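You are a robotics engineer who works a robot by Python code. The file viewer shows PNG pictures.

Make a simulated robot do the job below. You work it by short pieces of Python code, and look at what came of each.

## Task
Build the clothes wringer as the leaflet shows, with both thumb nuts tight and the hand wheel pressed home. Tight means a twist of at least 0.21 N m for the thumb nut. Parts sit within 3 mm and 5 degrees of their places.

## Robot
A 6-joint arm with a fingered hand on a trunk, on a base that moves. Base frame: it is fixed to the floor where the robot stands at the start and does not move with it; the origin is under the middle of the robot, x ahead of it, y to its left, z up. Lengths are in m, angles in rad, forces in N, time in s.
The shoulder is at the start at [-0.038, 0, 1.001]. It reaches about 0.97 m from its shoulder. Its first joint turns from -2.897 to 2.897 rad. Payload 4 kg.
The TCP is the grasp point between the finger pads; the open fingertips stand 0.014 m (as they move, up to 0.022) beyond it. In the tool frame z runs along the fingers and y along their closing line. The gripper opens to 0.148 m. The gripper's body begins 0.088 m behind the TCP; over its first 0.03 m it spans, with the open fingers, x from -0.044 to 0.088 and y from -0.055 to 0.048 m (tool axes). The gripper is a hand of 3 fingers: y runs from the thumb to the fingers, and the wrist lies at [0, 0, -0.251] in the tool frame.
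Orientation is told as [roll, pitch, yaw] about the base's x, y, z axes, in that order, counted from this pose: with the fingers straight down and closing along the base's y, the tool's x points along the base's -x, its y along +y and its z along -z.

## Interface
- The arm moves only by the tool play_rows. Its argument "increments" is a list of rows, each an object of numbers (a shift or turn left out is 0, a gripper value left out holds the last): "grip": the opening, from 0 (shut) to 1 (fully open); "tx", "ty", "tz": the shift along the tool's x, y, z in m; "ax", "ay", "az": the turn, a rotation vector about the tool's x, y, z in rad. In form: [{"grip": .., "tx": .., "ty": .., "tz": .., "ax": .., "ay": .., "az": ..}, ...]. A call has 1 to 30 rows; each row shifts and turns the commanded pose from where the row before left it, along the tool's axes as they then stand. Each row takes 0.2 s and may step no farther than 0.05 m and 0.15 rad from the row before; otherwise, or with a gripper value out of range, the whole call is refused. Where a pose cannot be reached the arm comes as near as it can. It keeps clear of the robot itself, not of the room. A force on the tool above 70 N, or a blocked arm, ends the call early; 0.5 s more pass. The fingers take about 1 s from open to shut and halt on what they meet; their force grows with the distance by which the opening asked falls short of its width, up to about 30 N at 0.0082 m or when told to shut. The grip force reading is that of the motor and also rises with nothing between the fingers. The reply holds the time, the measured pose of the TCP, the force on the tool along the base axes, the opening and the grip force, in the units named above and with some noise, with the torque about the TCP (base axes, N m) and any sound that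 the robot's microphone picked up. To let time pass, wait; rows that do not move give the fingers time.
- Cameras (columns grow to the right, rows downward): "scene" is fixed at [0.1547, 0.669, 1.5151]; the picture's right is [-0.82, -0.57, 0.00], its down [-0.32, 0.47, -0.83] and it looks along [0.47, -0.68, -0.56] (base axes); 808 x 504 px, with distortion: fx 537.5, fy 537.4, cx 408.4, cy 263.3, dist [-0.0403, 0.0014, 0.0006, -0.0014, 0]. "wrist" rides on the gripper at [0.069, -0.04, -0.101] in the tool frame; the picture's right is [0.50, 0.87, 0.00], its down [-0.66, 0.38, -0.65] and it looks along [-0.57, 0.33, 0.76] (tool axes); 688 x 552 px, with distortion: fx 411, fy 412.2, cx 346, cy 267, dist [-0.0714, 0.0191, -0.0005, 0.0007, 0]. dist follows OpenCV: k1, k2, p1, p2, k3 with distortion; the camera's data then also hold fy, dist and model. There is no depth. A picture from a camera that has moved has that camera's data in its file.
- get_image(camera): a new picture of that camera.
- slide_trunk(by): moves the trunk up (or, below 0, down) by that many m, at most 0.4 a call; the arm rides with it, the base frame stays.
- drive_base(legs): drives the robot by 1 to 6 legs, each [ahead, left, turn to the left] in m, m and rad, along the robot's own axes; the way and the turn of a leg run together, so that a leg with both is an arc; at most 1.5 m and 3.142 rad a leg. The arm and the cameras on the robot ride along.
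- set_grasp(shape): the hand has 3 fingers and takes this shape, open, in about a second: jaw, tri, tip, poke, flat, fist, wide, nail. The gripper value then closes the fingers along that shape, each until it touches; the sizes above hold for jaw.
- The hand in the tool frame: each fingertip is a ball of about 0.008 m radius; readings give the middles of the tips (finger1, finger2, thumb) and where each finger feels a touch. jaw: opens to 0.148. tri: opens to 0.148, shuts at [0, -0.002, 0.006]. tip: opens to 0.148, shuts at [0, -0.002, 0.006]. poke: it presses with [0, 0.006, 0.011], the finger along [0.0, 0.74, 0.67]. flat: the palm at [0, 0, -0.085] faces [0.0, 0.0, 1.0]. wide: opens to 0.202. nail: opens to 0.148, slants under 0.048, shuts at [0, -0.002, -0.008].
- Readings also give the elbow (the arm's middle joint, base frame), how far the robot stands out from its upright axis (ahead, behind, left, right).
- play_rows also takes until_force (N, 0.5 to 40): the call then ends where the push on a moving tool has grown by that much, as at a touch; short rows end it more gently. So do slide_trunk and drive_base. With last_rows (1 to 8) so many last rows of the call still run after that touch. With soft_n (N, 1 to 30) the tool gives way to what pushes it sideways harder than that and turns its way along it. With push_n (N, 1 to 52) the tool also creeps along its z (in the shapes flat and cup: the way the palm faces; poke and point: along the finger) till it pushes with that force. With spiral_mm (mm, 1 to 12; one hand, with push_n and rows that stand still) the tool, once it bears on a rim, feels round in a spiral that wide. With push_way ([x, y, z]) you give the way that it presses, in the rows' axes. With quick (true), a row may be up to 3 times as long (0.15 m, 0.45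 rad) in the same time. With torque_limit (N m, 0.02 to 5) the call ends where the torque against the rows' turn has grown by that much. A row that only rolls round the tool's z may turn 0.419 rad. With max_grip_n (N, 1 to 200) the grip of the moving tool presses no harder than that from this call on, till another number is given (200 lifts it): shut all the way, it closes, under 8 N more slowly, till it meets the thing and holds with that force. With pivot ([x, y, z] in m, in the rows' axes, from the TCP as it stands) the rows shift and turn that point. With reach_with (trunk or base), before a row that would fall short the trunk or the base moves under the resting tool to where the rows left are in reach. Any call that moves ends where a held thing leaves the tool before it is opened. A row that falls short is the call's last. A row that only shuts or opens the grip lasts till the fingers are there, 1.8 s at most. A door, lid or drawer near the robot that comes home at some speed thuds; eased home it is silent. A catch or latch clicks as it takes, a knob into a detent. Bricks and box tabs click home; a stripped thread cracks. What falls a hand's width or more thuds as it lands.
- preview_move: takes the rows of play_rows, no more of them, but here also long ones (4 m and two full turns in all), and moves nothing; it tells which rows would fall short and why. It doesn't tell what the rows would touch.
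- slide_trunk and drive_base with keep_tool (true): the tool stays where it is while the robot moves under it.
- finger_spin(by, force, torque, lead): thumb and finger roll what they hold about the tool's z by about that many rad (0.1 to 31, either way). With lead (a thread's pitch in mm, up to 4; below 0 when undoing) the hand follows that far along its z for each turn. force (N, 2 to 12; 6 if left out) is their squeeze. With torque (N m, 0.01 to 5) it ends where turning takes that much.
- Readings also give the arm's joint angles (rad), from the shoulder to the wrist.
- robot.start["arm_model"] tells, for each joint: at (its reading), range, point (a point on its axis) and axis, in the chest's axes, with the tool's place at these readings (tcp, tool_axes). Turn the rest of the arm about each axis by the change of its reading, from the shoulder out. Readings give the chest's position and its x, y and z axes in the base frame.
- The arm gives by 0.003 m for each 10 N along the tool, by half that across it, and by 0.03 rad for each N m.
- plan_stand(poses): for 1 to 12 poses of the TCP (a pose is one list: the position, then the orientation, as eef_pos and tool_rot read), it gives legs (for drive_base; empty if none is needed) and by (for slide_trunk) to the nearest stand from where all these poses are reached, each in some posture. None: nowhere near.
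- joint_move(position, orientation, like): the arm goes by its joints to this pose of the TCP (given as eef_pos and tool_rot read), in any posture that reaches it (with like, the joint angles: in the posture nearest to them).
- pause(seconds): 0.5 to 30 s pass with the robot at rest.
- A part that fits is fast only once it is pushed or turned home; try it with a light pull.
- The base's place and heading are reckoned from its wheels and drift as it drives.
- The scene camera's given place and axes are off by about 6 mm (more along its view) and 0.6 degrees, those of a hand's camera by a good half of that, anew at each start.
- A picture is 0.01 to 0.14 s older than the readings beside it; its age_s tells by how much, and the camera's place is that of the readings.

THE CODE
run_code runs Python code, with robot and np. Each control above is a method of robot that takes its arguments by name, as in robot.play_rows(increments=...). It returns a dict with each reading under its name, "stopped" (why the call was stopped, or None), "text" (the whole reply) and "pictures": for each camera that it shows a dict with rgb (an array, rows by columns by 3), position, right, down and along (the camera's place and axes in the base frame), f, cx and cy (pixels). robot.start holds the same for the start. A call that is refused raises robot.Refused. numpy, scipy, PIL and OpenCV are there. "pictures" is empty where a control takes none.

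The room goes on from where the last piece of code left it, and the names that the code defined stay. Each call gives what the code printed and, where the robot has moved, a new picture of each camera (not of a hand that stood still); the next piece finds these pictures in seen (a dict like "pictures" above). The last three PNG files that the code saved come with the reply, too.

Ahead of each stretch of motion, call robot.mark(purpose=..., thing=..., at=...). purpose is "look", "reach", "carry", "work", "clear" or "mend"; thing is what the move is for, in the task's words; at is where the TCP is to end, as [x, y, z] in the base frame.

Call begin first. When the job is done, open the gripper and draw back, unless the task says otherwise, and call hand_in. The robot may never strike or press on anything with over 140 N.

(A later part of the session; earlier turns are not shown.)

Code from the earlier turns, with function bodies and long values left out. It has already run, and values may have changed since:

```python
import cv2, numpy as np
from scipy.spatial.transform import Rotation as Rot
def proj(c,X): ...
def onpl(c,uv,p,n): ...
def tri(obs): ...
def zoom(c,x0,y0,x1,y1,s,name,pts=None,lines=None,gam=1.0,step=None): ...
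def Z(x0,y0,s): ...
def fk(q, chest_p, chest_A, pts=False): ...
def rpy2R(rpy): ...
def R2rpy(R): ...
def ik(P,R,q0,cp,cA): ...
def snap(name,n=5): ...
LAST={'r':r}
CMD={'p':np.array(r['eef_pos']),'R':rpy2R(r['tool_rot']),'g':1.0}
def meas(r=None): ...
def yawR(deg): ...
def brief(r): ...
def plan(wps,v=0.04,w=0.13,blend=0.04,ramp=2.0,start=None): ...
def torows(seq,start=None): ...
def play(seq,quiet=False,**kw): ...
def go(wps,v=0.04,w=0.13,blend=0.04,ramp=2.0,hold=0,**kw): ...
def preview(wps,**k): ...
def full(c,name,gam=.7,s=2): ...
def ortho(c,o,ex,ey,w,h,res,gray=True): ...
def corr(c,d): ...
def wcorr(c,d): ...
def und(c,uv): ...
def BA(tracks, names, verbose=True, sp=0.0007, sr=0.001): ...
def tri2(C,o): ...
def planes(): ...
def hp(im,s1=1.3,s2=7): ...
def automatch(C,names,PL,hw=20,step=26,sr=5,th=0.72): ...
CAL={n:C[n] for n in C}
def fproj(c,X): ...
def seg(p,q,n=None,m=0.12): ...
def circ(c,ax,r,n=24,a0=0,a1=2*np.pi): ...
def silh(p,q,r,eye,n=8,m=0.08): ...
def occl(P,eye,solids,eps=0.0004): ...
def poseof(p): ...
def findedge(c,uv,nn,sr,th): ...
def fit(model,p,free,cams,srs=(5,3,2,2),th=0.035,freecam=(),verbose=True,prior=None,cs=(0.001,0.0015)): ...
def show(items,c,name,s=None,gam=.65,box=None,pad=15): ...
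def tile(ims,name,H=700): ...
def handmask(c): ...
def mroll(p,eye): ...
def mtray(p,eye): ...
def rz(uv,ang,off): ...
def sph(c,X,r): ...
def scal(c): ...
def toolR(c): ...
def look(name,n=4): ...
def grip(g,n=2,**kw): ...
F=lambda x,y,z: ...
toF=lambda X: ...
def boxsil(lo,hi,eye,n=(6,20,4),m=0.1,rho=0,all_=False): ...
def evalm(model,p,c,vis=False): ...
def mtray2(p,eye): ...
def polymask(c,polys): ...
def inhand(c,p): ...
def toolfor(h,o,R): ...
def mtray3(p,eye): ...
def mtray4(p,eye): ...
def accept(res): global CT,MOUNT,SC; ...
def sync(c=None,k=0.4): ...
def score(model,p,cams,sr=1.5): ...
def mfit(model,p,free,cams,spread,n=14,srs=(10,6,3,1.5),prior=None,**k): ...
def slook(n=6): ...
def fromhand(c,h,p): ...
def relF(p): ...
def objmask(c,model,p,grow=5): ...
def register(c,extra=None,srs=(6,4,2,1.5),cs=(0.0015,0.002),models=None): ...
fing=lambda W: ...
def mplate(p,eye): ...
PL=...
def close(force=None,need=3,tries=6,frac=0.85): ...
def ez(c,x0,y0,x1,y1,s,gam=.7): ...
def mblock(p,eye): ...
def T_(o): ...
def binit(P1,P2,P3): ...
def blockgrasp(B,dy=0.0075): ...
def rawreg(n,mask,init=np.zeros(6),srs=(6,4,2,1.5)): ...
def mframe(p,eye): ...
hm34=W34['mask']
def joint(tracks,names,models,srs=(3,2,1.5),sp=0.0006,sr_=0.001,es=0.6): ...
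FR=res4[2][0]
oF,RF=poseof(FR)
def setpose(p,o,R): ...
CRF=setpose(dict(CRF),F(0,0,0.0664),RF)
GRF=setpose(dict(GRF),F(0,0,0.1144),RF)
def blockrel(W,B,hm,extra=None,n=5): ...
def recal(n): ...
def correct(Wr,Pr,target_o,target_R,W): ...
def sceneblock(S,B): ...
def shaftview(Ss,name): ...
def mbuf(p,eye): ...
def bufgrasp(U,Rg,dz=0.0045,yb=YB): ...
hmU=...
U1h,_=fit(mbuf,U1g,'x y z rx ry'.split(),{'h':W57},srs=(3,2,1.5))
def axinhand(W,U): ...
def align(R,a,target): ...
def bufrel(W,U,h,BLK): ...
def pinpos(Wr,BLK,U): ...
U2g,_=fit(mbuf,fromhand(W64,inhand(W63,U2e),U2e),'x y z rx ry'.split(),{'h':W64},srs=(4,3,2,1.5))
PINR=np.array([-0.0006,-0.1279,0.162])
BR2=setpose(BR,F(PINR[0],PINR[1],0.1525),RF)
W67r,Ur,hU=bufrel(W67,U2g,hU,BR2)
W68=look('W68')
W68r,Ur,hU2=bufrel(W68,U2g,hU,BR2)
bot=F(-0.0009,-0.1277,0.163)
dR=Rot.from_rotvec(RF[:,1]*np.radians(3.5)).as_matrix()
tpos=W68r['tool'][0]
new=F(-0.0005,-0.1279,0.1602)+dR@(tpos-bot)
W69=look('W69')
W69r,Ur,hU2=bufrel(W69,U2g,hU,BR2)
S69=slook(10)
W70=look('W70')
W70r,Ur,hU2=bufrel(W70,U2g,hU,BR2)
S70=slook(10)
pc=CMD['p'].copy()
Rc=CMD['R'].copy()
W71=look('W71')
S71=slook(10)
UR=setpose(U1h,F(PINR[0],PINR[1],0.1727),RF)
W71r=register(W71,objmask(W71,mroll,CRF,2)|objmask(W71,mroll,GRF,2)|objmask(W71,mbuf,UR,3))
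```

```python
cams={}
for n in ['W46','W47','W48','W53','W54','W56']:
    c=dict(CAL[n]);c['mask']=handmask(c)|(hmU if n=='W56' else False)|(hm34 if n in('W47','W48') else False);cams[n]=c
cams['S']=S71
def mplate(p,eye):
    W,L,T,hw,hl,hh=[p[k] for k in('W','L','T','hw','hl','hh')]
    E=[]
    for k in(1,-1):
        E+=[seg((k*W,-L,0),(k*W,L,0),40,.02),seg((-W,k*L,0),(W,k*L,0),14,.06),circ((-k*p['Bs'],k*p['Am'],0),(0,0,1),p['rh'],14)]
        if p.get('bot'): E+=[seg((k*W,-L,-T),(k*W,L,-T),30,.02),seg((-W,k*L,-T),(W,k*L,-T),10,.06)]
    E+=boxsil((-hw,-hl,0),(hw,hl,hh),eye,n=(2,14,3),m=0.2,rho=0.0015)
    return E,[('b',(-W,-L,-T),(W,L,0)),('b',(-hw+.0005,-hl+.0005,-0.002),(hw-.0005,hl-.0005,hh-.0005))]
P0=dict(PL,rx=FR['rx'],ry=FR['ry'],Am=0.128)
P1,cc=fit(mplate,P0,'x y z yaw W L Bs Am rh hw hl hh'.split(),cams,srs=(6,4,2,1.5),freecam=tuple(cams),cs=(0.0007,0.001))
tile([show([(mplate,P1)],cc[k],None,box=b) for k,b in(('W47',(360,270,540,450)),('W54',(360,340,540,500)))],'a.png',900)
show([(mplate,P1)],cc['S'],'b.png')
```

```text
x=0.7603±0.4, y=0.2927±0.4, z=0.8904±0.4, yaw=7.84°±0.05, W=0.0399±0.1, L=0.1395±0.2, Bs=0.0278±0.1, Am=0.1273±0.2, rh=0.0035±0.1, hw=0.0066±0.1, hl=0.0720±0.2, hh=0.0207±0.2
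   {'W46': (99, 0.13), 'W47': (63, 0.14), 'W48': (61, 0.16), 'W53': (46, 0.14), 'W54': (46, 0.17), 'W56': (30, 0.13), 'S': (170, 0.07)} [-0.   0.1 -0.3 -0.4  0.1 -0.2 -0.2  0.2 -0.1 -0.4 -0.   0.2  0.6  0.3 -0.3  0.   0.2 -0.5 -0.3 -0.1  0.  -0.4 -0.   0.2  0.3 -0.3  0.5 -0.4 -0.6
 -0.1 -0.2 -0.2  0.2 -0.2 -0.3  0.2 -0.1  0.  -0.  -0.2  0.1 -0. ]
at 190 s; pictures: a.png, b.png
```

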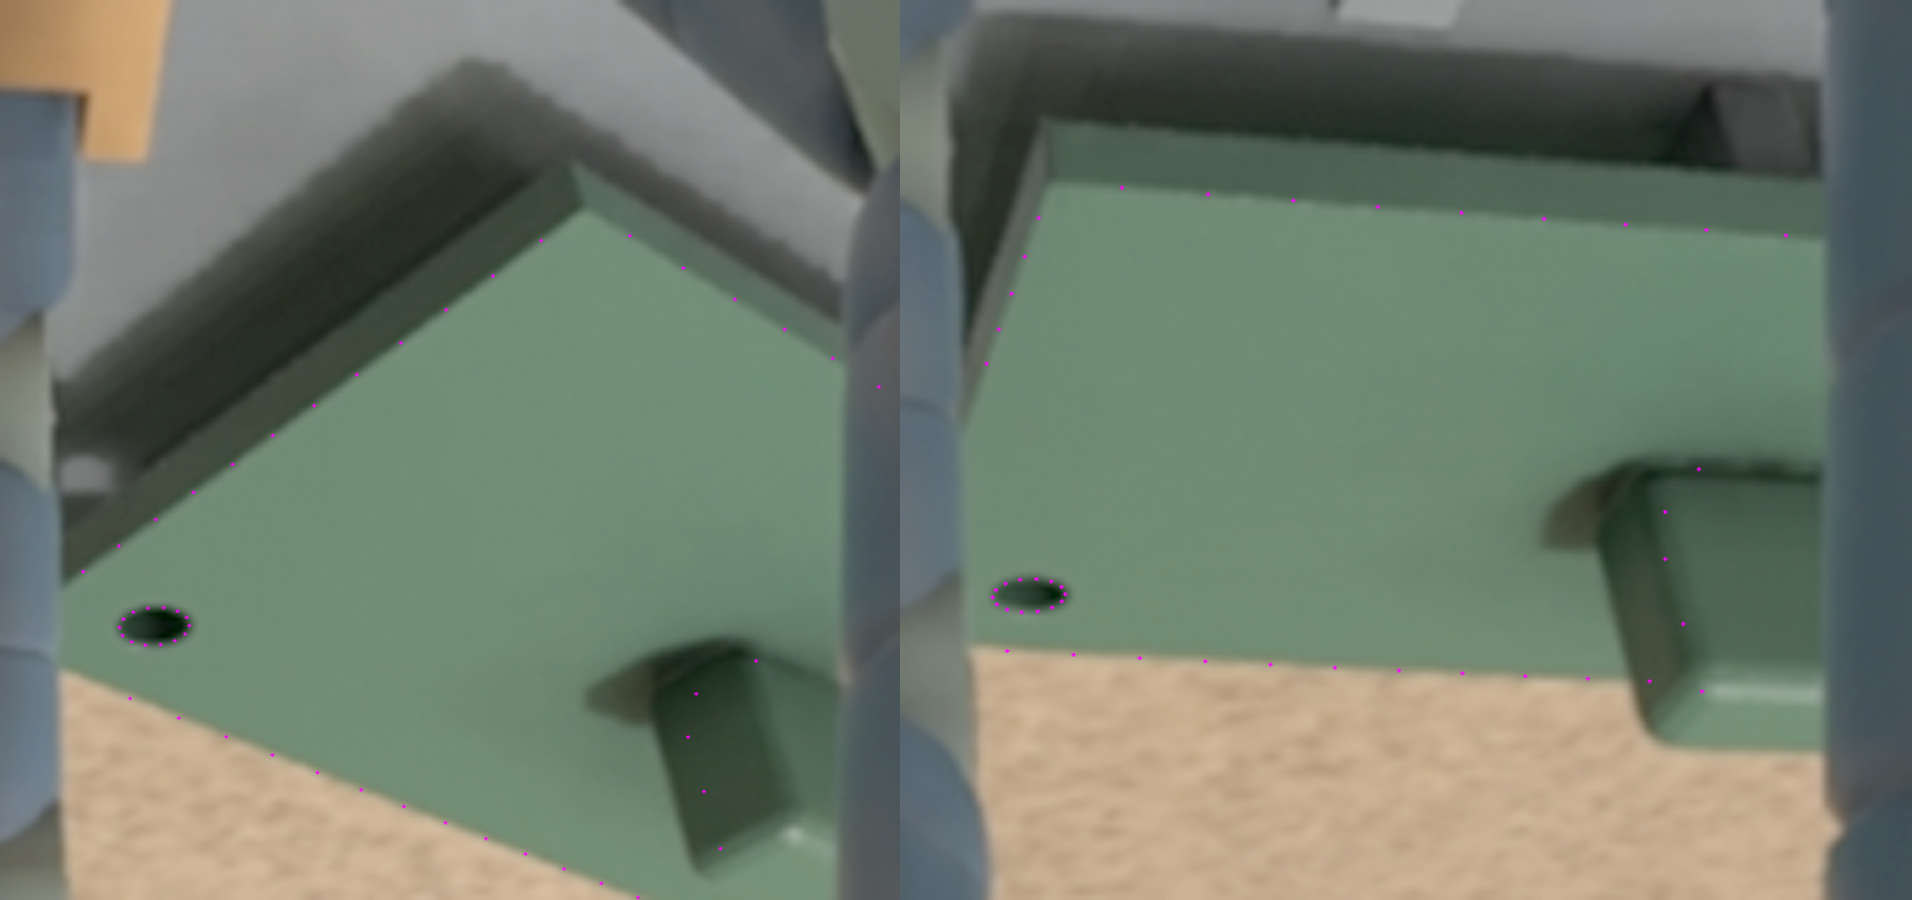

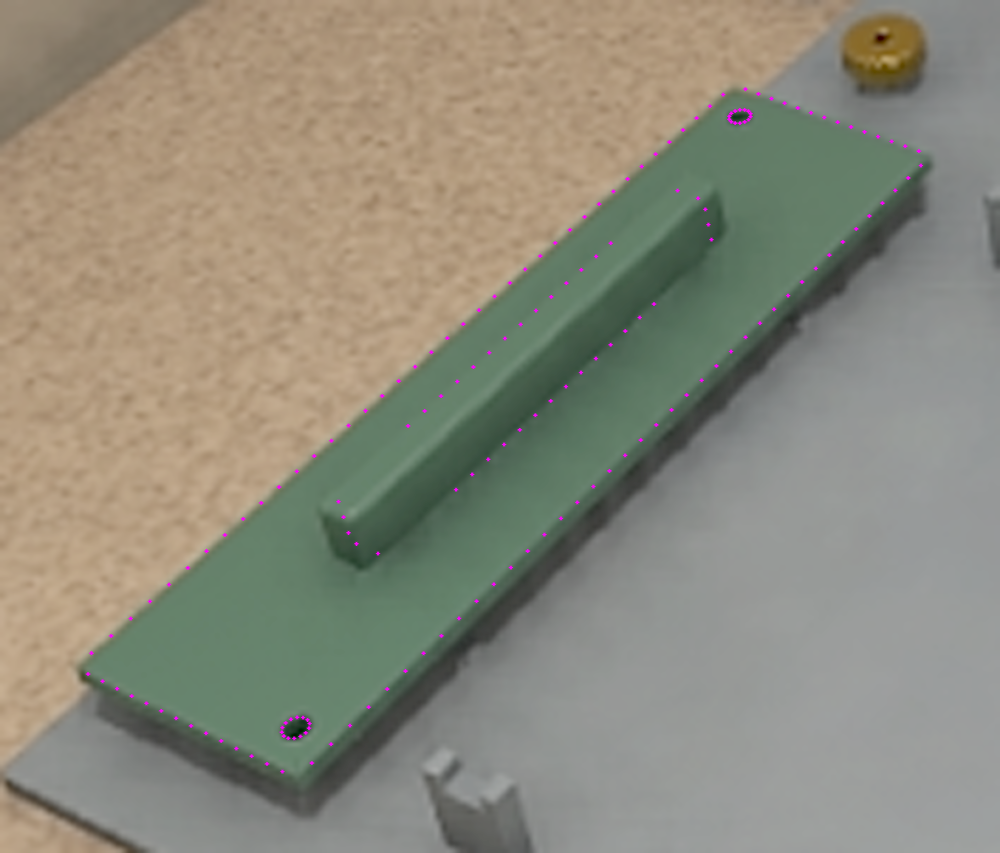

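```python
for n,c in CAL.items():
    if 'tips' in c: print(n,np.round(c['tool'][0],3),round(np.degrees(R2rpy(c['tool'][1]))[2]),(np.array(c['tips'])*1e3).round(1).tolist())
```

```text
W6 [0.507 0.25  0.894] -80 [[21.2, 12.2, 6.8], [-21.5, 11.8, 5.7], [-0.1, -23.9, 6.2]]
W7 [0.518 0.226 0.892] -82 [[5.1, 5.6, 3.9], [-4.7, 5.2, 5.1], [0.7, -8.3, 5.1]]
W8 [ 0.57  -0.267  0.954] -80 [[6.7, 4.3, 3.6], [-5.0, 4.4, 4.7], [-0.2, -8.4, 6.7]]
W9 [ 0.656 -0.248  0.912] -81 [[6.7, 4.3, 3.6], [-5.0, 4.4, 4.7], [-0.5, -9.6, 4.8]]
W10 [ 0.657 -0.252  0.905] -81 [[6.9, 4.5, 4.0], [-3.7, 3.8, 4.7], [-0.3, -9.4, 5.9]]
W11 [ 0.656 -0.252  0.899] -81 [[6.9, 4.5, 4.0], [-3.7, 3.8, 4.7], [0.8, -8.7, 5.1]]
W12 [ 0.64  -0.252  1.01 ] -80 [[14.9, 9.5, 6.1], [-15.5, 8.9, 5.2], [0.5, -18.2, 6.5]]
W13 [0.604 0.268 0.959] -81 [[46.6, 26.4, 4.7], [-47.1, 26.6, 6.6], [-0.2, -53.9, 6.7]]
W14 [0.609 0.268 0.906] -82 [[32.4, 21.3, 6.8], [-37.5, 22.0, 5.9], [-0.1, -41.3, 6.1]]
W15 [0.609 0.267 0.951] -81 [[9.2, 13.8, 3.3], [-19.4, 13.3, 3.6], [0.1, -42.6, 7.0]]
W16 [ 0.693 -0.248  1.072] -78 [[10.5, 12.8, 3.2], [-18.5, 11.8, 2.5], [0.1, -42.6, 7.0]]
W17 [ 0.696 -0.247  1.005] -78 [[10.5, 12.8, 3.2], [-18.5, 11.8, 2.5], [0.1, -42.6, 7.0]]
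W18 [ 0.695 -0.248  0.95 ] -77 [[10.5, 12.8, 3.2], [-18.5, 11.8, 2.5], [0.1, -42.6, 7.0]]
W19 [ 0.652 -0.221  1.093] -80 [[45.2, 26.2, 5.0], [-45.9, 25.9, 5.3], [1.0, -53.2, 6.1]]
W20 [0.684 0.283 0.96 ] -82 [[45.2, 26.2, 5.0], [-45.9, 25.9, 5.3], [1.0, -53.2, 6.1]]
W21 [0.686 0.281 0.903] -82 [[19.6, 16.5, 2.5], [-17.5, 17.3, 2.4], [-0.5, -40.1, 5.9]]
W22 [ 0.692 -0.247  1.075] -80 [[13.8, 13.7, 2.1], [-12.9, 14.5, 1.8], [0.3, -41.1, 5.8]]
W23 [ 0.691 -0.249  1.006] -82 [[13.8, 13.7, 2.1], [-12.6, 14.2, 2.0], [0.5, -41.7, 6.5]]
W24 [ 0.694 -0.25   0.994] -82 [[13.6, 13.0, 1.5], [-13.1, 13.1, 3.1], [0.4, -43.6, 5.5]]
W25 [ 0.653 -0.221  1.096] -80 [[42.3, 24.2, 4.6], [-41.5, 25.3, 5.8], [0.5, -48.5, 5.9]]
W26 [ 0.785 -0.001  0.95 ] -111 [[37.6, 21.7, 5.4], [-36.6, 21.3, 5.2], [0.2, -43.4, 5.8]]
W27 [ 0.785 -0.001  0.905] -111 [[15.7, 9.6, 3.1], [-20.6, 12.7, 5.3], [0.4, -23.0, 5.5]]
W28 [ 0.788 -0.01   0.906] -135 [[34.4, 18.5, 6.4], [-33.9, 20.0, 6.4], [-0.2, -38.8, 5.4]]
W29 [ 0.788 -0.01   0.906] -135 [[18.5, 12.0, 4.7], [-22.1, 14.4, 4.8], [-0.1, -29.2, 6.2]]
W30 [ 0.788 -0.01   0.906] -135 [[20.0, 12.4, 6.4], [-15.6, 8.2, 3.5], [0.1, -23.5, 4.9]]
W31 [ 0.803 -0.011  0.906] -113 [[39.2, 22.8, 5.6], [-39.0, 21.7, 6.8], [-0.6, -45.0, 6.0]]
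W32 [ 0.803 -0.011  0.906] -114 [[21.9, 12.9, 5.1], [-20.1, 10.6, 5.3], [0.6, -25.3, 4.5]]
W33 [ 0.797 -0.014  0.976] -114 [[21.1, 11.1, 5.7], [-13.5, 8.4, 2.8], [-0.1, -22.9, 5.5]]
W34 [ 0.698 -0.379  1.093] 166 [[21.1, 11.1, 5.7], [-13.5, 8.4, 2.8], [-0.1, -22.9, 5.5]]
W35 [ 0.694 -0.373  1.091] 165 [[21.1, 11.1, 5.7], [-13.5, 8.4, 2.8], [-0.1, -22.9, 5.5]]
W36 [ 0.694 -0.373  1.071] 165 [[21.0, 10.9, 5.2], [-14.7, 7.5, 2.4], [-0.1, -22.9, 5.5]]
W37 [ 0.695 -0.373  1.067] 165 [[29.4, 16.6, 5.0], [-30.3, 18.1, 4.8], [0.6, -35.3, 5.5]]
W38 [ 0.689 -0.245  1.042] -81 [[49.6, 27.5, 6.2], [-49.1, 28.3, 6.8], [-0.1, -56.5, 5.9]]
W39 [ 0.691 -0.246  0.949] -81 [[49.6, 27.5, 6.2], [-49.1, 28.3, 6.8], [-0.1, -56.5, 5.9]]
W40 [ 0.693 -0.248  0.95 ] -81 [[34.7, 20.0, 5.6], [-21.3, 16.0, 10.4], [-0.1, -43.6, 5.5]]
W41 [ 0.695 -0.248  0.948] -81 [[18.1, 14.2, 1.5], [-5.9, 13.4, 6.6], [-0.4, -43.2, 4.9]]
W42 [ 0.695 -0.246  0.95 ] -81 [[18.0, 14.1, 3.0], [-6.3, 12.8, 7.1], [-0.6, -44.5, 5.7]]
W43 [ 0.694 -0.245  0.95 ] -81 [[18.0, 14.1, 3.0], [-6.5, 11.6, 8.4], [-0.6, -44.5, 5.7]]
W44 [ 0.675 -0.221  1.094] -80 [[51.2, 29.5, 6.0], [-50.9, 29.6, 5.6], [-0.1, -57.9, 5.9]]
W45 [ 0.685 -0.152  1.104] -50 [[34.5, 20.0, 5.6], [-34.7, 20.2, 6.5], [-0.7, -40.5, 5.8]]
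W46 [0.75  0.081 0.96 ] 16 [[35.7, 20.4, 6.3], [-35.6, 21.0, 5.7], [-0.7, -40.5, 5.8]]
W47 [0.749 0.081 0.906] 15 [[21.3, 12.5, 5.1], [-13.4, 7.9, 5.1], [-0.1, -23.0, 6.0]]
W48 [0.748 0.082 0.931] 15 [[19.0, 13.1, 4.3], [-9.1, 5.3, 3.1], [0.7, -21.9, 4.5]]
W49 [ 0.667 -0.12   1.104] -19 [[20.8, 12.5, 4.7], [-8.4, 5.7, 3.1], [0.7, -21.9, 4.5]]
W50 [ 0.67  -0.119  1.085] -23 [[20.8, 12.5, 4.7], [-8.4, 5.7, 3.1], [0.7, -21.9, 4.5]]
W51 [ 0.671 -0.117  1.065] -23 [[20.8, 12.5, 4.7], [-8.4, 5.7, 3.1], [0.7, -21.9, 4.5]]
W52 [ 0.67  -0.118  1.066] -23 [[28.8, 16.8, 6.6], [-31.2, 18.2, 5.9], [0.3, -34.8, 5.6]]
W53 [0.681 0.12  0.939] -14 [[27.5, 15.9, 6.5], [-27.5, 14.7, 6.2], [0.0, -31.6, 5.9]]
W54 [0.678 0.113 0.895] -14 [[20.8, 11.9, 5.1], [-21.6, 12.4, 6.1], [-0.9, -24.8, 6.0]]
W55 [0.678 0.113 0.895] -14 [[13.9, 7.5, 5.0], [-13.1, 6.5, 5.0], [-0.5, -15.1, 6.2]]
W56 [0.678 0.112 0.925] -14 [[13.9, 7.5, 5.0], [-13.1, 6.5, 5.0], [-0.5, -15.1, 6.2]]
W57 [0.678 0.112 0.925] -14 [[13.9, 7.5, 5.0], [-13.1, 6.5, 5.0], [-0.5, -15.1, 6.2]]
W58 [ 0.656 -0.12   1.086] -20 [[12.0, 7.3, 5.4], [-13.1, 6.5, 5.0], [0.1, -15.2, 4.7]]
W59 [ 0.656 -0.119  1.068] -20 [[12.0, 7.3, 5.4], [-13.1, 6.5, 5.0], [0.1, -15.2, 4.7]]
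W60 [ 0.656 -0.118  1.06 ] -20 [[13.3, 7.5, 4.0], [-13.0, 7.2, 6.3], [0.1, -15.2, 4.7]]
W61 [ 0.656 -0.119  1.069] -20 [[21.2, 12.4, 6.0], [-21.8, 11.8, 6.0], [0.0, -23.9, 6.6]]
W62 [0.543 0.088 0.939] -90 [[21.2, 12.4, 6.0], [-21.3, 12.2, 5.6], [0.0, -23.9, 6.6]]
W63 [0.544 0.088 0.895] -83 [[21.2, 12.4, 6.0], [-21.3, 12.2, 5.6], [0.0, -23.9, 6.6]]
W64 [0.543 0.088 0.926] -83 [[14.5, 8.0, 6.0], [-12.5, 6.8, 5.9], [-0.2, -16.3, 5.6]]
W65 [ 0.698 -0.376  1.086] -81 [[13.3, 7.1, 4.9], [-12.5, 6.8, 5.9], [-0.2, -16.3, 5.6]]
W66 [ 0.699 -0.372  1.067] -81 [[13.3, 7.1, 4.9], [-12.5, 6.8, 5.9], [-0.2, -16.3, 5.6]]
W67 [ 0.7   -0.373  1.067] -81 [[12.9, 6.8, 4.9], [-13.0, 6.7, 5.4], [-0.2, -16.3, 5.6]]
W68 [ 0.7   -0.374  1.066] -81 [[13.1, 8.5, 5.4], [-13.0, 6.7, 5.4], [-0.2, -16.3, 5.6]]
W69 [ 0.704 -0.373  1.063] -81 [[12.7, 7.3, 5.4], [-11.8, 7.5, 6.0], [0.3, -15.2, 5.8]]
W70 [ 0.702 -0.373  1.061] -81 [[13.8, 7.9, 5.1], [-12.5, 7.9, 6.0], [0.1, -14.6, 4.9]]
W71 [ 0.702 -0.374  1.067] -81 [[19.5, 10.6, 5.2], [-19.2, 11.9, 5.9], [-0.2, -23.7, 6.1]]
at 190 s; pictures: none, as the robot has not moved
```

```python
oP,RP=poseof(P1);Rg=RP@yawR(-90);pP=oP+RP@np.array([0,0,0.013])-Rg@np.array([0,-0.002,0.006]);print(pP,np.degrees(R2rpy(Rg)))
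c0=toF(CMD['p'])
wps=[(F(c0[0],c0[1]+0.004,0.222),None),(F(0.0,0.16,0.222),Rg,0.42),(pP+[-0.02,-0.05,0.09],Rg),(pP+[0,0,0.055],Rg)]
preview(wps+[(pP,Rg)])
robot.mark(purpose='reach',thing='top plate',at=pP.round(4).tolist())
r=go(wps,v=0.045,w=0.1,blend=0.06)
W72=look('W72');W72['mask']=handmask(W72)
P2,_=fit(mplate,dict(P1,hl=0.078,hh=0.022),'x y z yaw hw hl hh'.split(),{'w':W72},srs=(6,4,2,1.5))
show([(mplate,P2)],W72,'a.png',box=(0,0,688,552),s=2)
```

```text
[0.7621 0.2932 0.9094] [  0.2666  -0.6374 -82.166 ]
every row is in reach
fingertips at the last pose, as now bent (base frame): [[0.772, 0.315, 0.904], [0.778, 0.276, 0.904], [0.74, 0.29, 0.903]]
t 194.5 pos [0.7629, 0.2931, 0.9638] rpy° [  0.4   -0.86 -82.1 ] F [0.5, 0.3, -0.2] M [0.03, -0.02, 0.0] open 0.0624 gf 0.1 stop None
    fingertips: [[0.0339, 0.0191, 0.0048], [-0.0337, 0.0189, 0.0064], [0.0005, -0.0397, 0.0062]] | joint angles: [-0.543, 0.588, 0.0, 1.372, -0.11, 1.052, 0.456] | joints allow a turn about the tool's z of: [2.443, -3.316]
x=0.7591±0.1, y=0.2939±0.3, z=0.8923±0.3, yaw=8.11°±0.04, hw=0.0067±0.1, hl=0.0798±0.5, hh=0.0221±0.5
   {'w': (105, 0.22)}
at 195 s; pictures: scene, wrist, a.png
```

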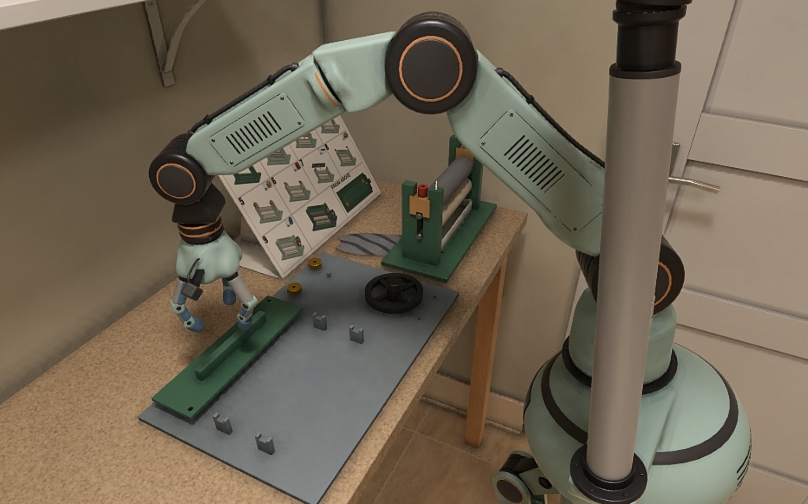

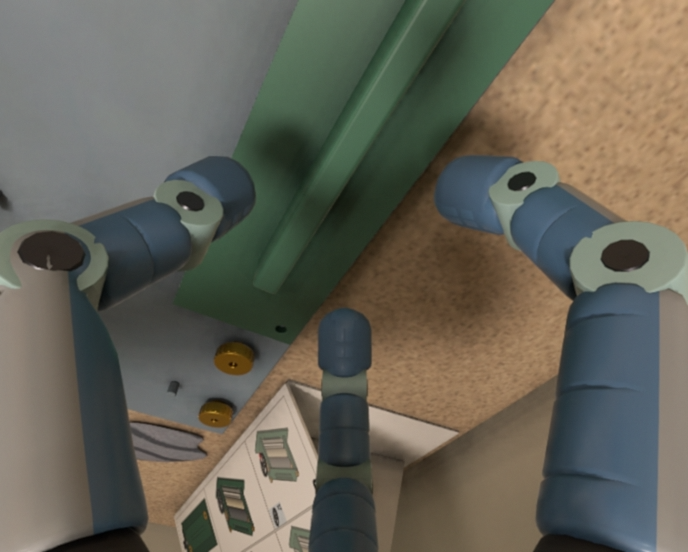

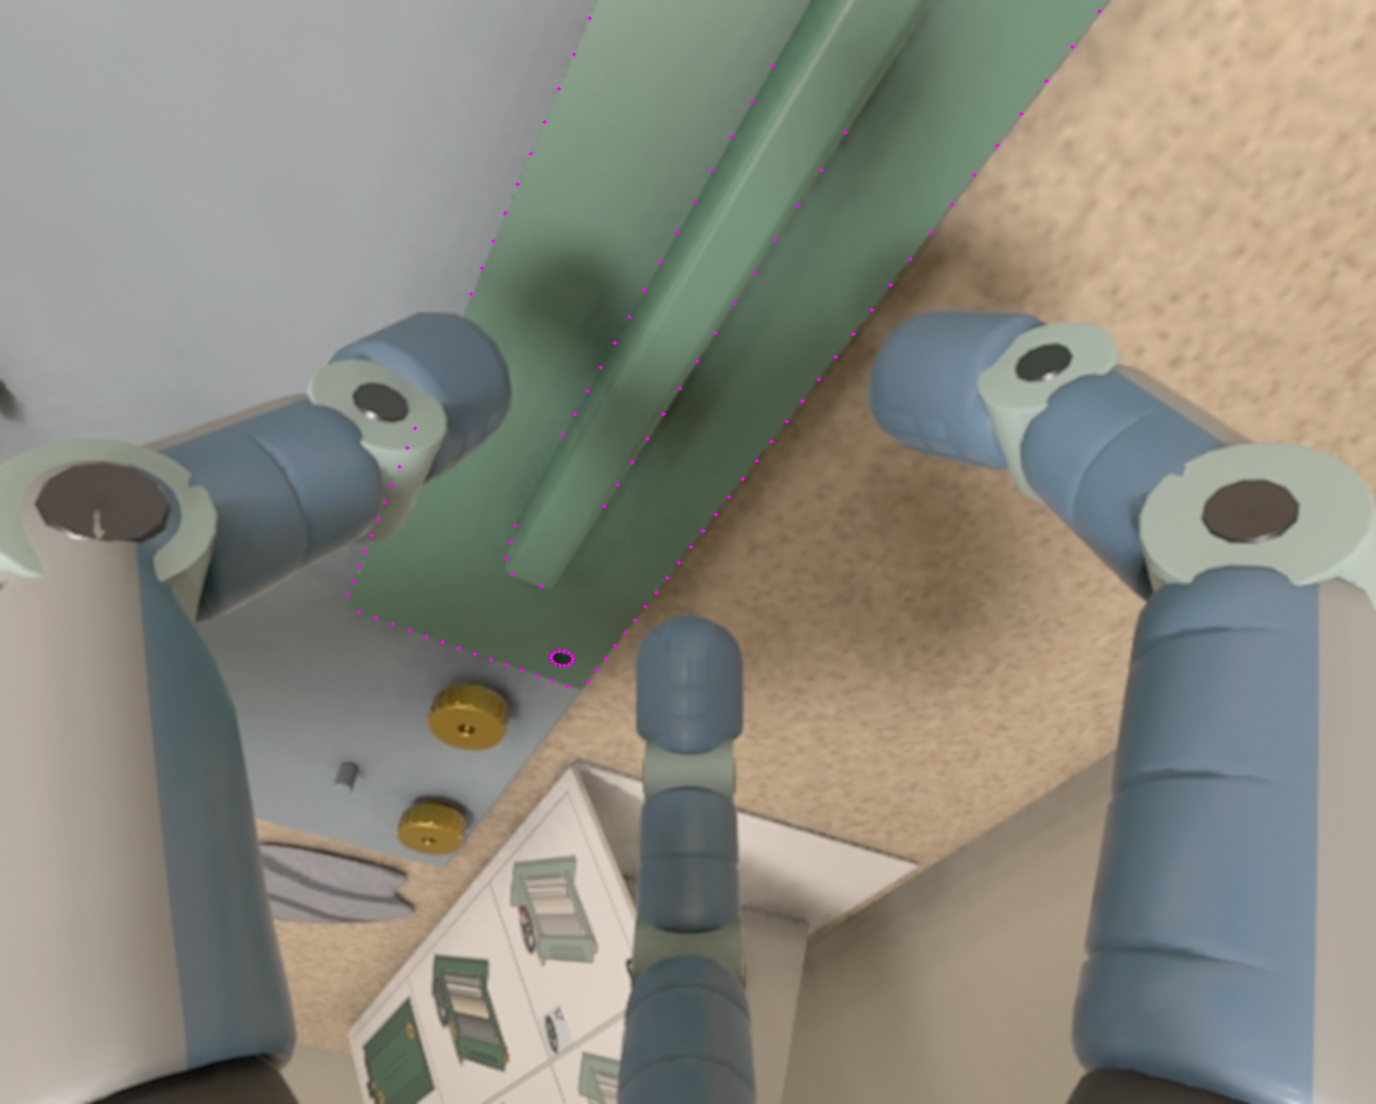

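```python
P2=dict(P2,x=0.7595,y=0.2934,z=0.8912,yaw=np.radians(8.0),hl=0.079)
oP,RP=poseof(P2);Rg=RP@yawR(-90);pP=oP+RP@np.array([0,0,0.0125])-Rg@np.array([0,-0.0025,0.006])
pP=pP+(CMD['p']-W72['tool'][0])*0.5
r=go([(pP+[0,0,0.02],Rg),(pP,Rg)],v=0.02,ramp=1.5)
r=close(7)
W73=look('W73');full(W73,'w.png')
```

```text
t 195.9 pos [0.7638, 0.2955, 0.9092] rpy° [  0.4   -0.74 -82.16] F [-0.1, 0.1, 0.0] M [-0.02, -0.01, -0.01] open 0.0624 gf 0.1 stop None
    fingertips: [[0.0339, 0.0191, 0.0048], [-0.0337, 0.0189, 0.0064], [0.0005, -0.0397, 0.0062]] | joint angles: [-0.538, 0.66, 0.0, 1.41, -0.115, 0.941, 0.464] | joints allow a turn about the tool's z of: [2.443, -3.491]
t 199.0 pos [0.7633, 0.2953, 0.9093] rpy° [  0.4   -0.74 -82.16] F [-1.3, -0.7, 0.2] M [0.04, 0.01, 0.02] open 0.0182 gf 7.4 stop None
    mean force: [-0.52, -1.17, -0.16] | fingertips: [[0.0145, 0.0081, 0.0032], [-0.0033, 0.0073, 0.0049], [-0.0003, -0.0181, 0.0061]] | touch: [[0.0136, 0.0011, 0.0013], [-0.0031, 0.001, 0.0049], [0.0007, -0.0123, 0.0059]] | joint angles: [-0.538, 0.658, 0.0, 1.412, -0.115, 0.939, 0.463]
at 199 s; pictures: scene, wrist, w.png
```

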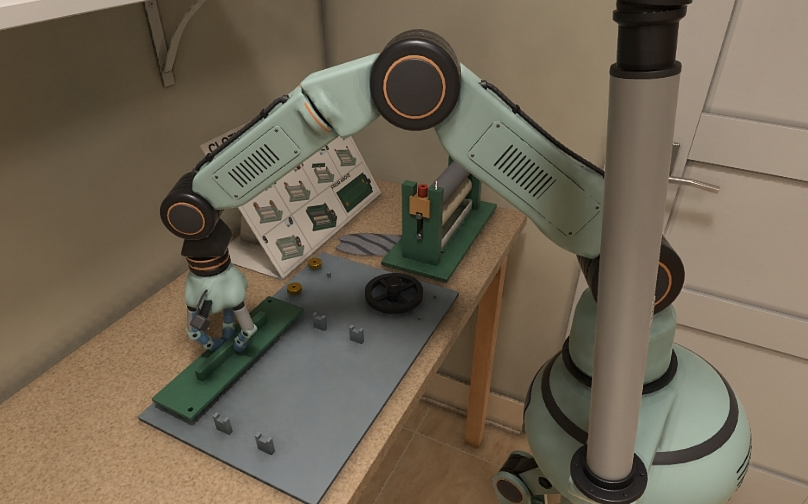

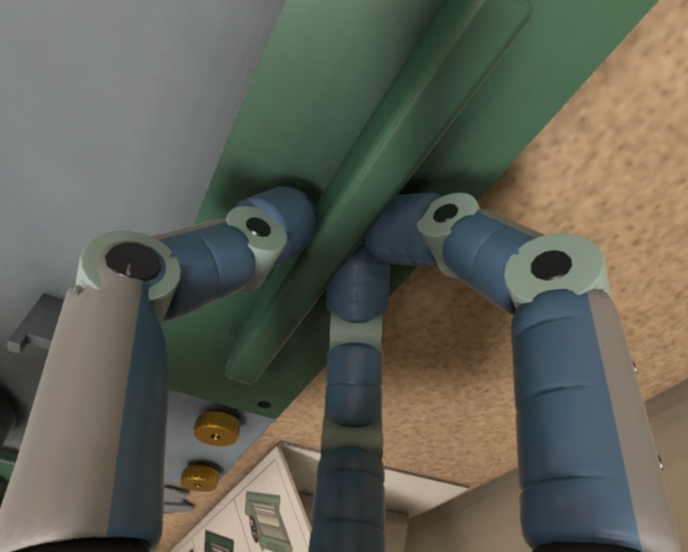

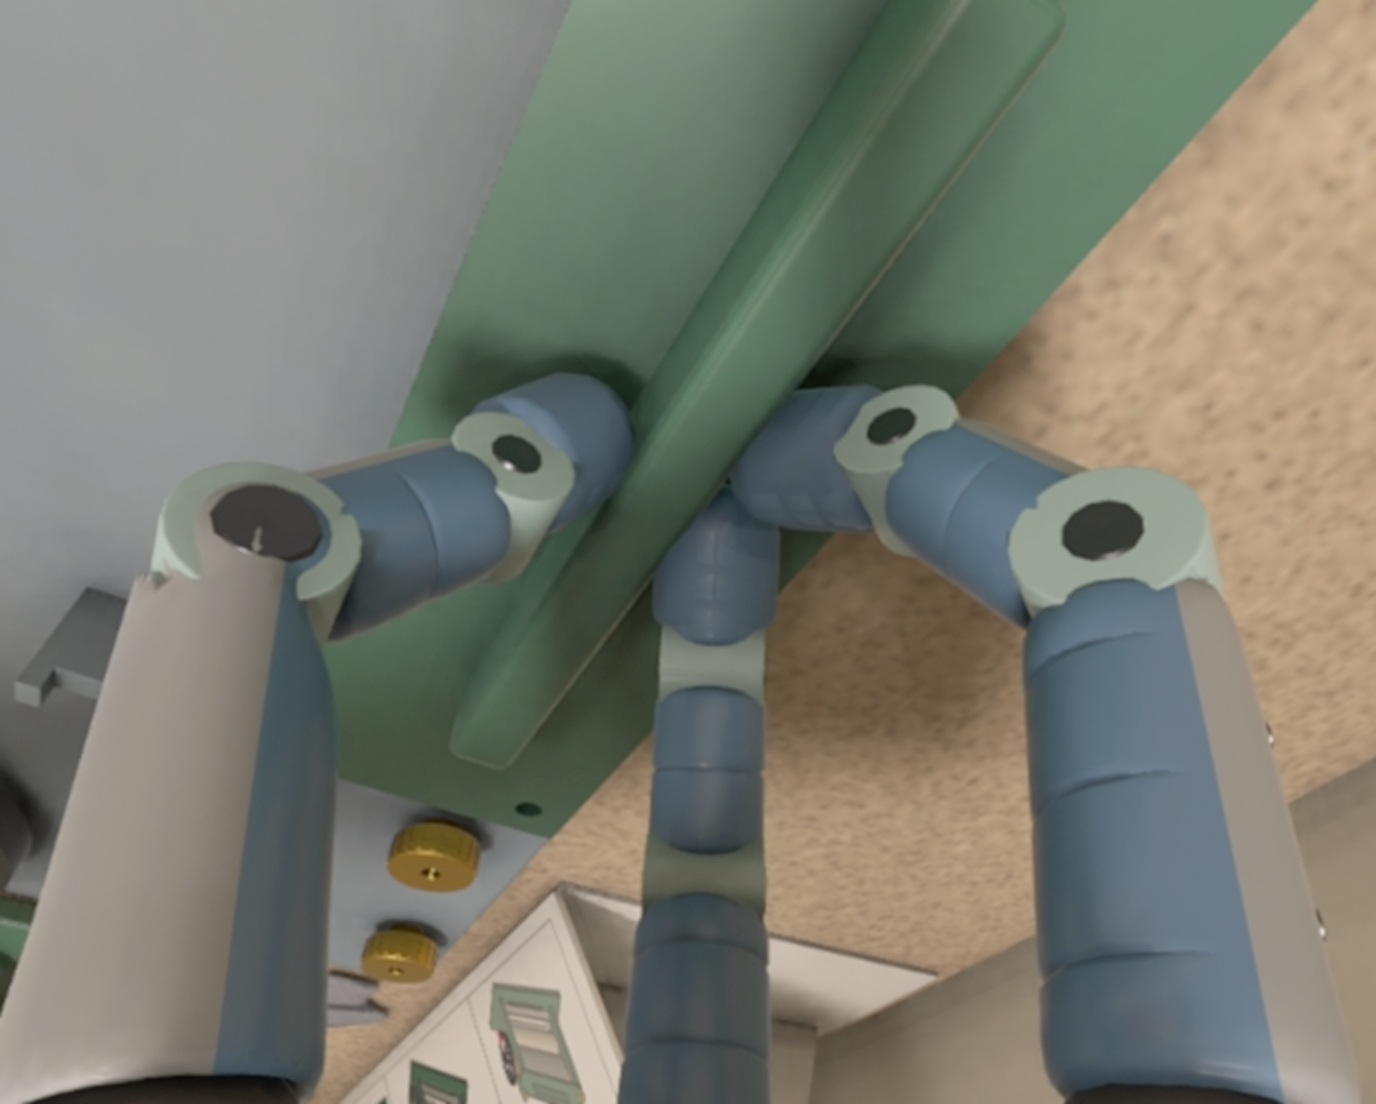

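```python
robot.mark(purpose='carry',thing='top plate',at=F(0,0,0.2).round(4).tolist())
r=play([(CMD['p'],CMD['R'],0.0)]*2+plan([(CMD['p']+[0,0,0.03],None)],v=0.01,ramp=1.5)+[(CMD['p']+[0,0,0.03],CMD['R'],0.0)]*3,max_grip_n=14)
W74=look('W74');S74=slook(10)
hmP=polymask(W74,[[(0,235),(150,220),(220,195),(275,178),(322,195),(325,235),(270,300),(180,325),(175,552),(0,552)],[(355,215),(385,185),(480,185),(620,235),(688,552),(510,552),(505,320),(420,285),(395,285),(395,552),(300,552),(318,280),(345,240)]])
W74['mask']=hmP
P3=mfit(mplate,dict(P2,z=P2['z']+0.031),'x y z yaw rx ry'.split(),{'w':W74,'s':S74},dict(x=.002,y=.002,z=.002,yaw=.02,rx=.02,ry=.03),n=8,srs=(8,5,3,1.5))
print(inhand(W74,P3))
show([(mplate,P3)],W74,'a.png',box=(0,0,688,552),s=2);show([(mplate,P3)],S74,'b.png')
```

```text
t 201.2 pos [0.7645, 0.2943, 0.9399] rpy° [  0.52  -0.74 -82.16] F [0.8, 0.1, -5.1] M [-0.02, -0.04, 0.0] open 0.0164 gf 14.0 stop None
    mean force: [-0.01, -0.19, -4.96] | fingertips: [[0.0123, 0.0061, 0.0009], [-0.0001, 0.0065, 0.0035], [-0.0003, -0.0181, 0.0061]] | touch: [-, [0.0011, 0.002, 0.0043], [0.0014, -0.0121, 0.0056]] | joint angles: [-0.541, 0.618, 0.0, 1.395, -0.112, 0.997, 0.461] | joints allow a turn about the tool's z of: [2.443, -3.316]
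score 193.4
x=0.7593±0.1, y=0.2952±0.2, z=0.9205±0.1, yaw=15.60°±0.04, rx=-0.57°±0.05, ry=-3.80°±0.17
   {'w': (59, 0.25), 's': (166, 0.17)} 
(array([ 0.0015, -0.0048,  0.0187]), array([[ 0.1331,  0.991 , -0.0103],
       [ 0.9893, -0.1335, -0.0587],
       [-0.0595, -0.0023, -0.9982]]))
at 201 s; pictures: scene, wrist, a.png, b.png
```

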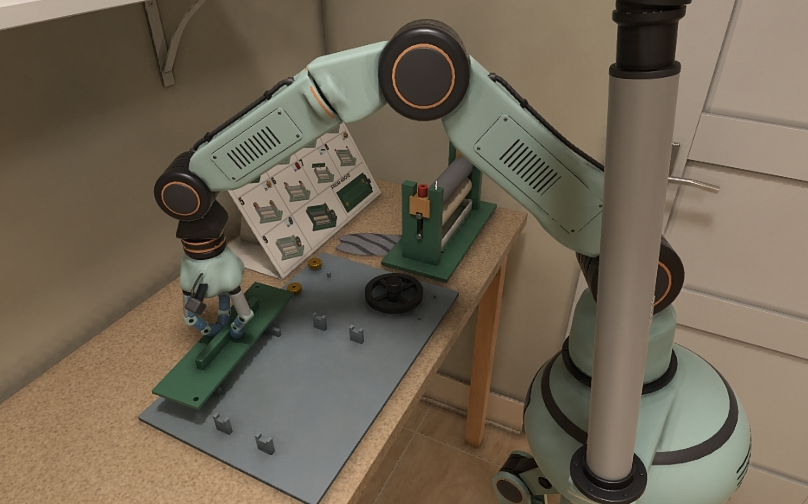

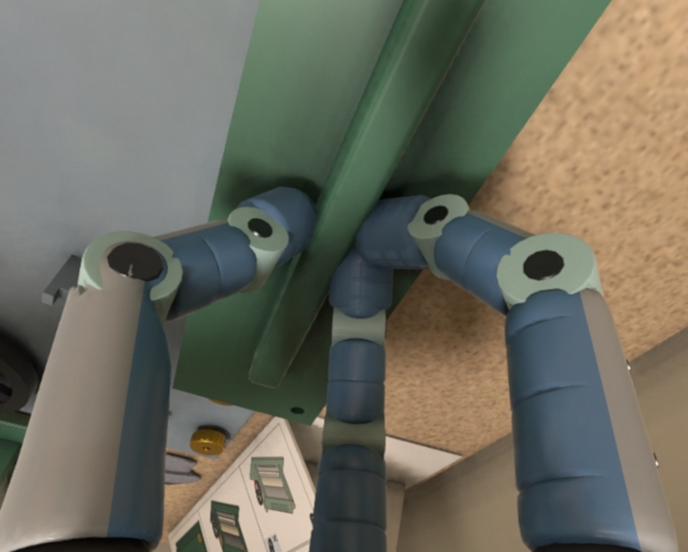

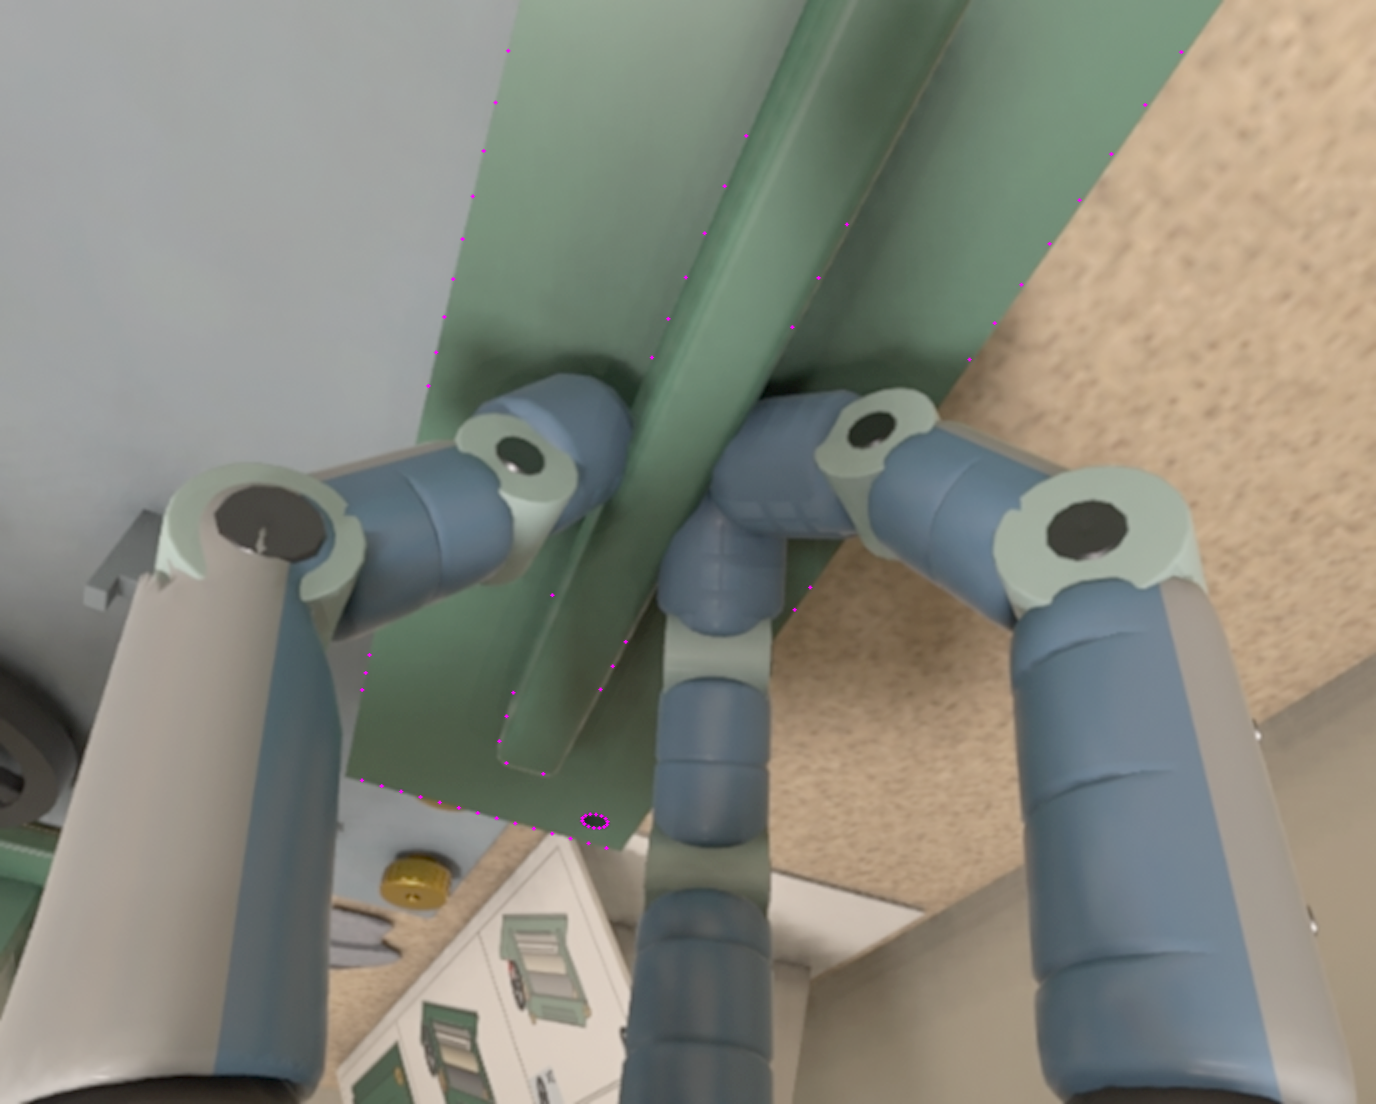

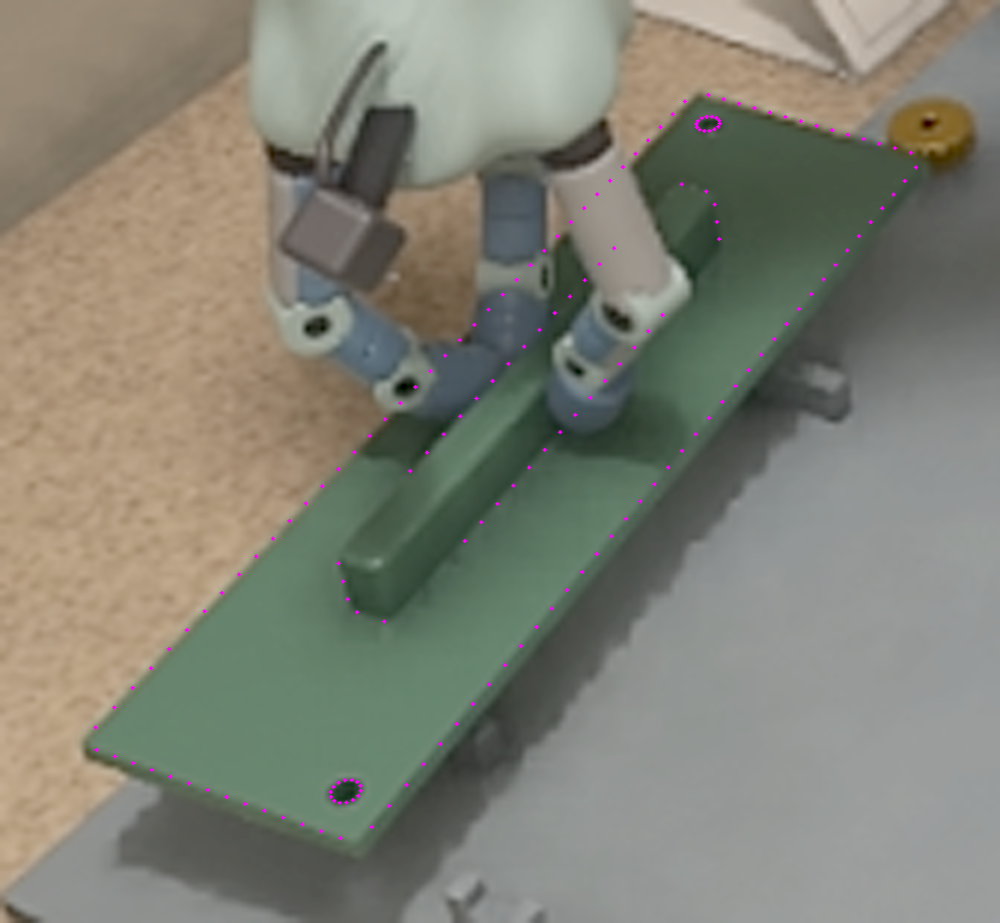

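```python
hP=inhand(W74,P3)
def platetool(o,R=None): return toolfor(hP,o,RF if R is None else R)
t1=platetool(np.array([0.735,0.275,0.985]));t2=platetool(F(0.0,0.335,0.228))
print(t1[0],t2[0],np.degrees(R2rpy(t2[1])))
r=go([(t1[0],t1[1]),(t2[0],t2[1])],v=0.028,w=0.05,blend=0.06,ramp=3,hold=2,max_grip_n=19)
W75=look('W75');S75=slook(10);W75['mask']=hmP
P4=mfit(mplate,fromhand(W75,hP,P3),'x y z yaw rx ry'.split(),{'w':W75,'s':S75},dict(x=.002,y=.002,z=.002,yaw=.02,rx=.02,ry=.03),n=8,srs=(8,5,3,1.5))
print(inhand(W75,P4),relF(P4))
show([(mplate,P4)],W75,'a.png',box=(0,0,688,552),s=2);show([(mplate,P4)],S75,'b.png')
```

```text
[0.7408 0.2741 1.0034] [0.6289 0.0841 1.1221] [ -3.0139  -1.1841 -88.1445]
t 205.1 pos [0.6309, 0.0847, 1.1216] rpy° [ -2.92  -1.2  -88.18] F [-0.1, 0.6, -5.3] M [-0.01, -0.02, -0.03] open 0.0155 gf 18.6 stop None
    mean force: [0.0, 0.1, -4.52] | fingertips: [[0.0104, 0.0061, 0.001], [-0.0007, 0.0058, 0.0053], [-0.0003, -0.0181, 0.0061]] | touch: [-, [-0.0002, 0.0018, 0.0045], [-0.0001, -0.0133, 0.0066]] | joint angles: [-0.253, -0.059, 0.0, 1.868, -0.051, 1.237, 0.241] | joints allow a turn about the tool's z of: [2.618, -3.142]
score 189.3
x=0.6246±0.1, y=0.0844±0.3, z=1.1024±0.2, yaw=6.31°±0.05, rx=0.84°±0.04, ry=0.63°±0.15
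   {'w': (64, 0.22), 's': (157, 0.16)} 
(array([-0.0001, -0.005 ,  0.0193]), array([[ 0.0791,  0.9962, -0.0351],
       [ 0.996 , -0.0804, -0.0385],
       [-0.0412, -0.032 , -0.9986]])) (array([  1.5, 334.1, 226.8]), array([ 1.46,  0.93, -3.19]))
at 205 s; pictures: scene, wrist, a.png, b.png
```

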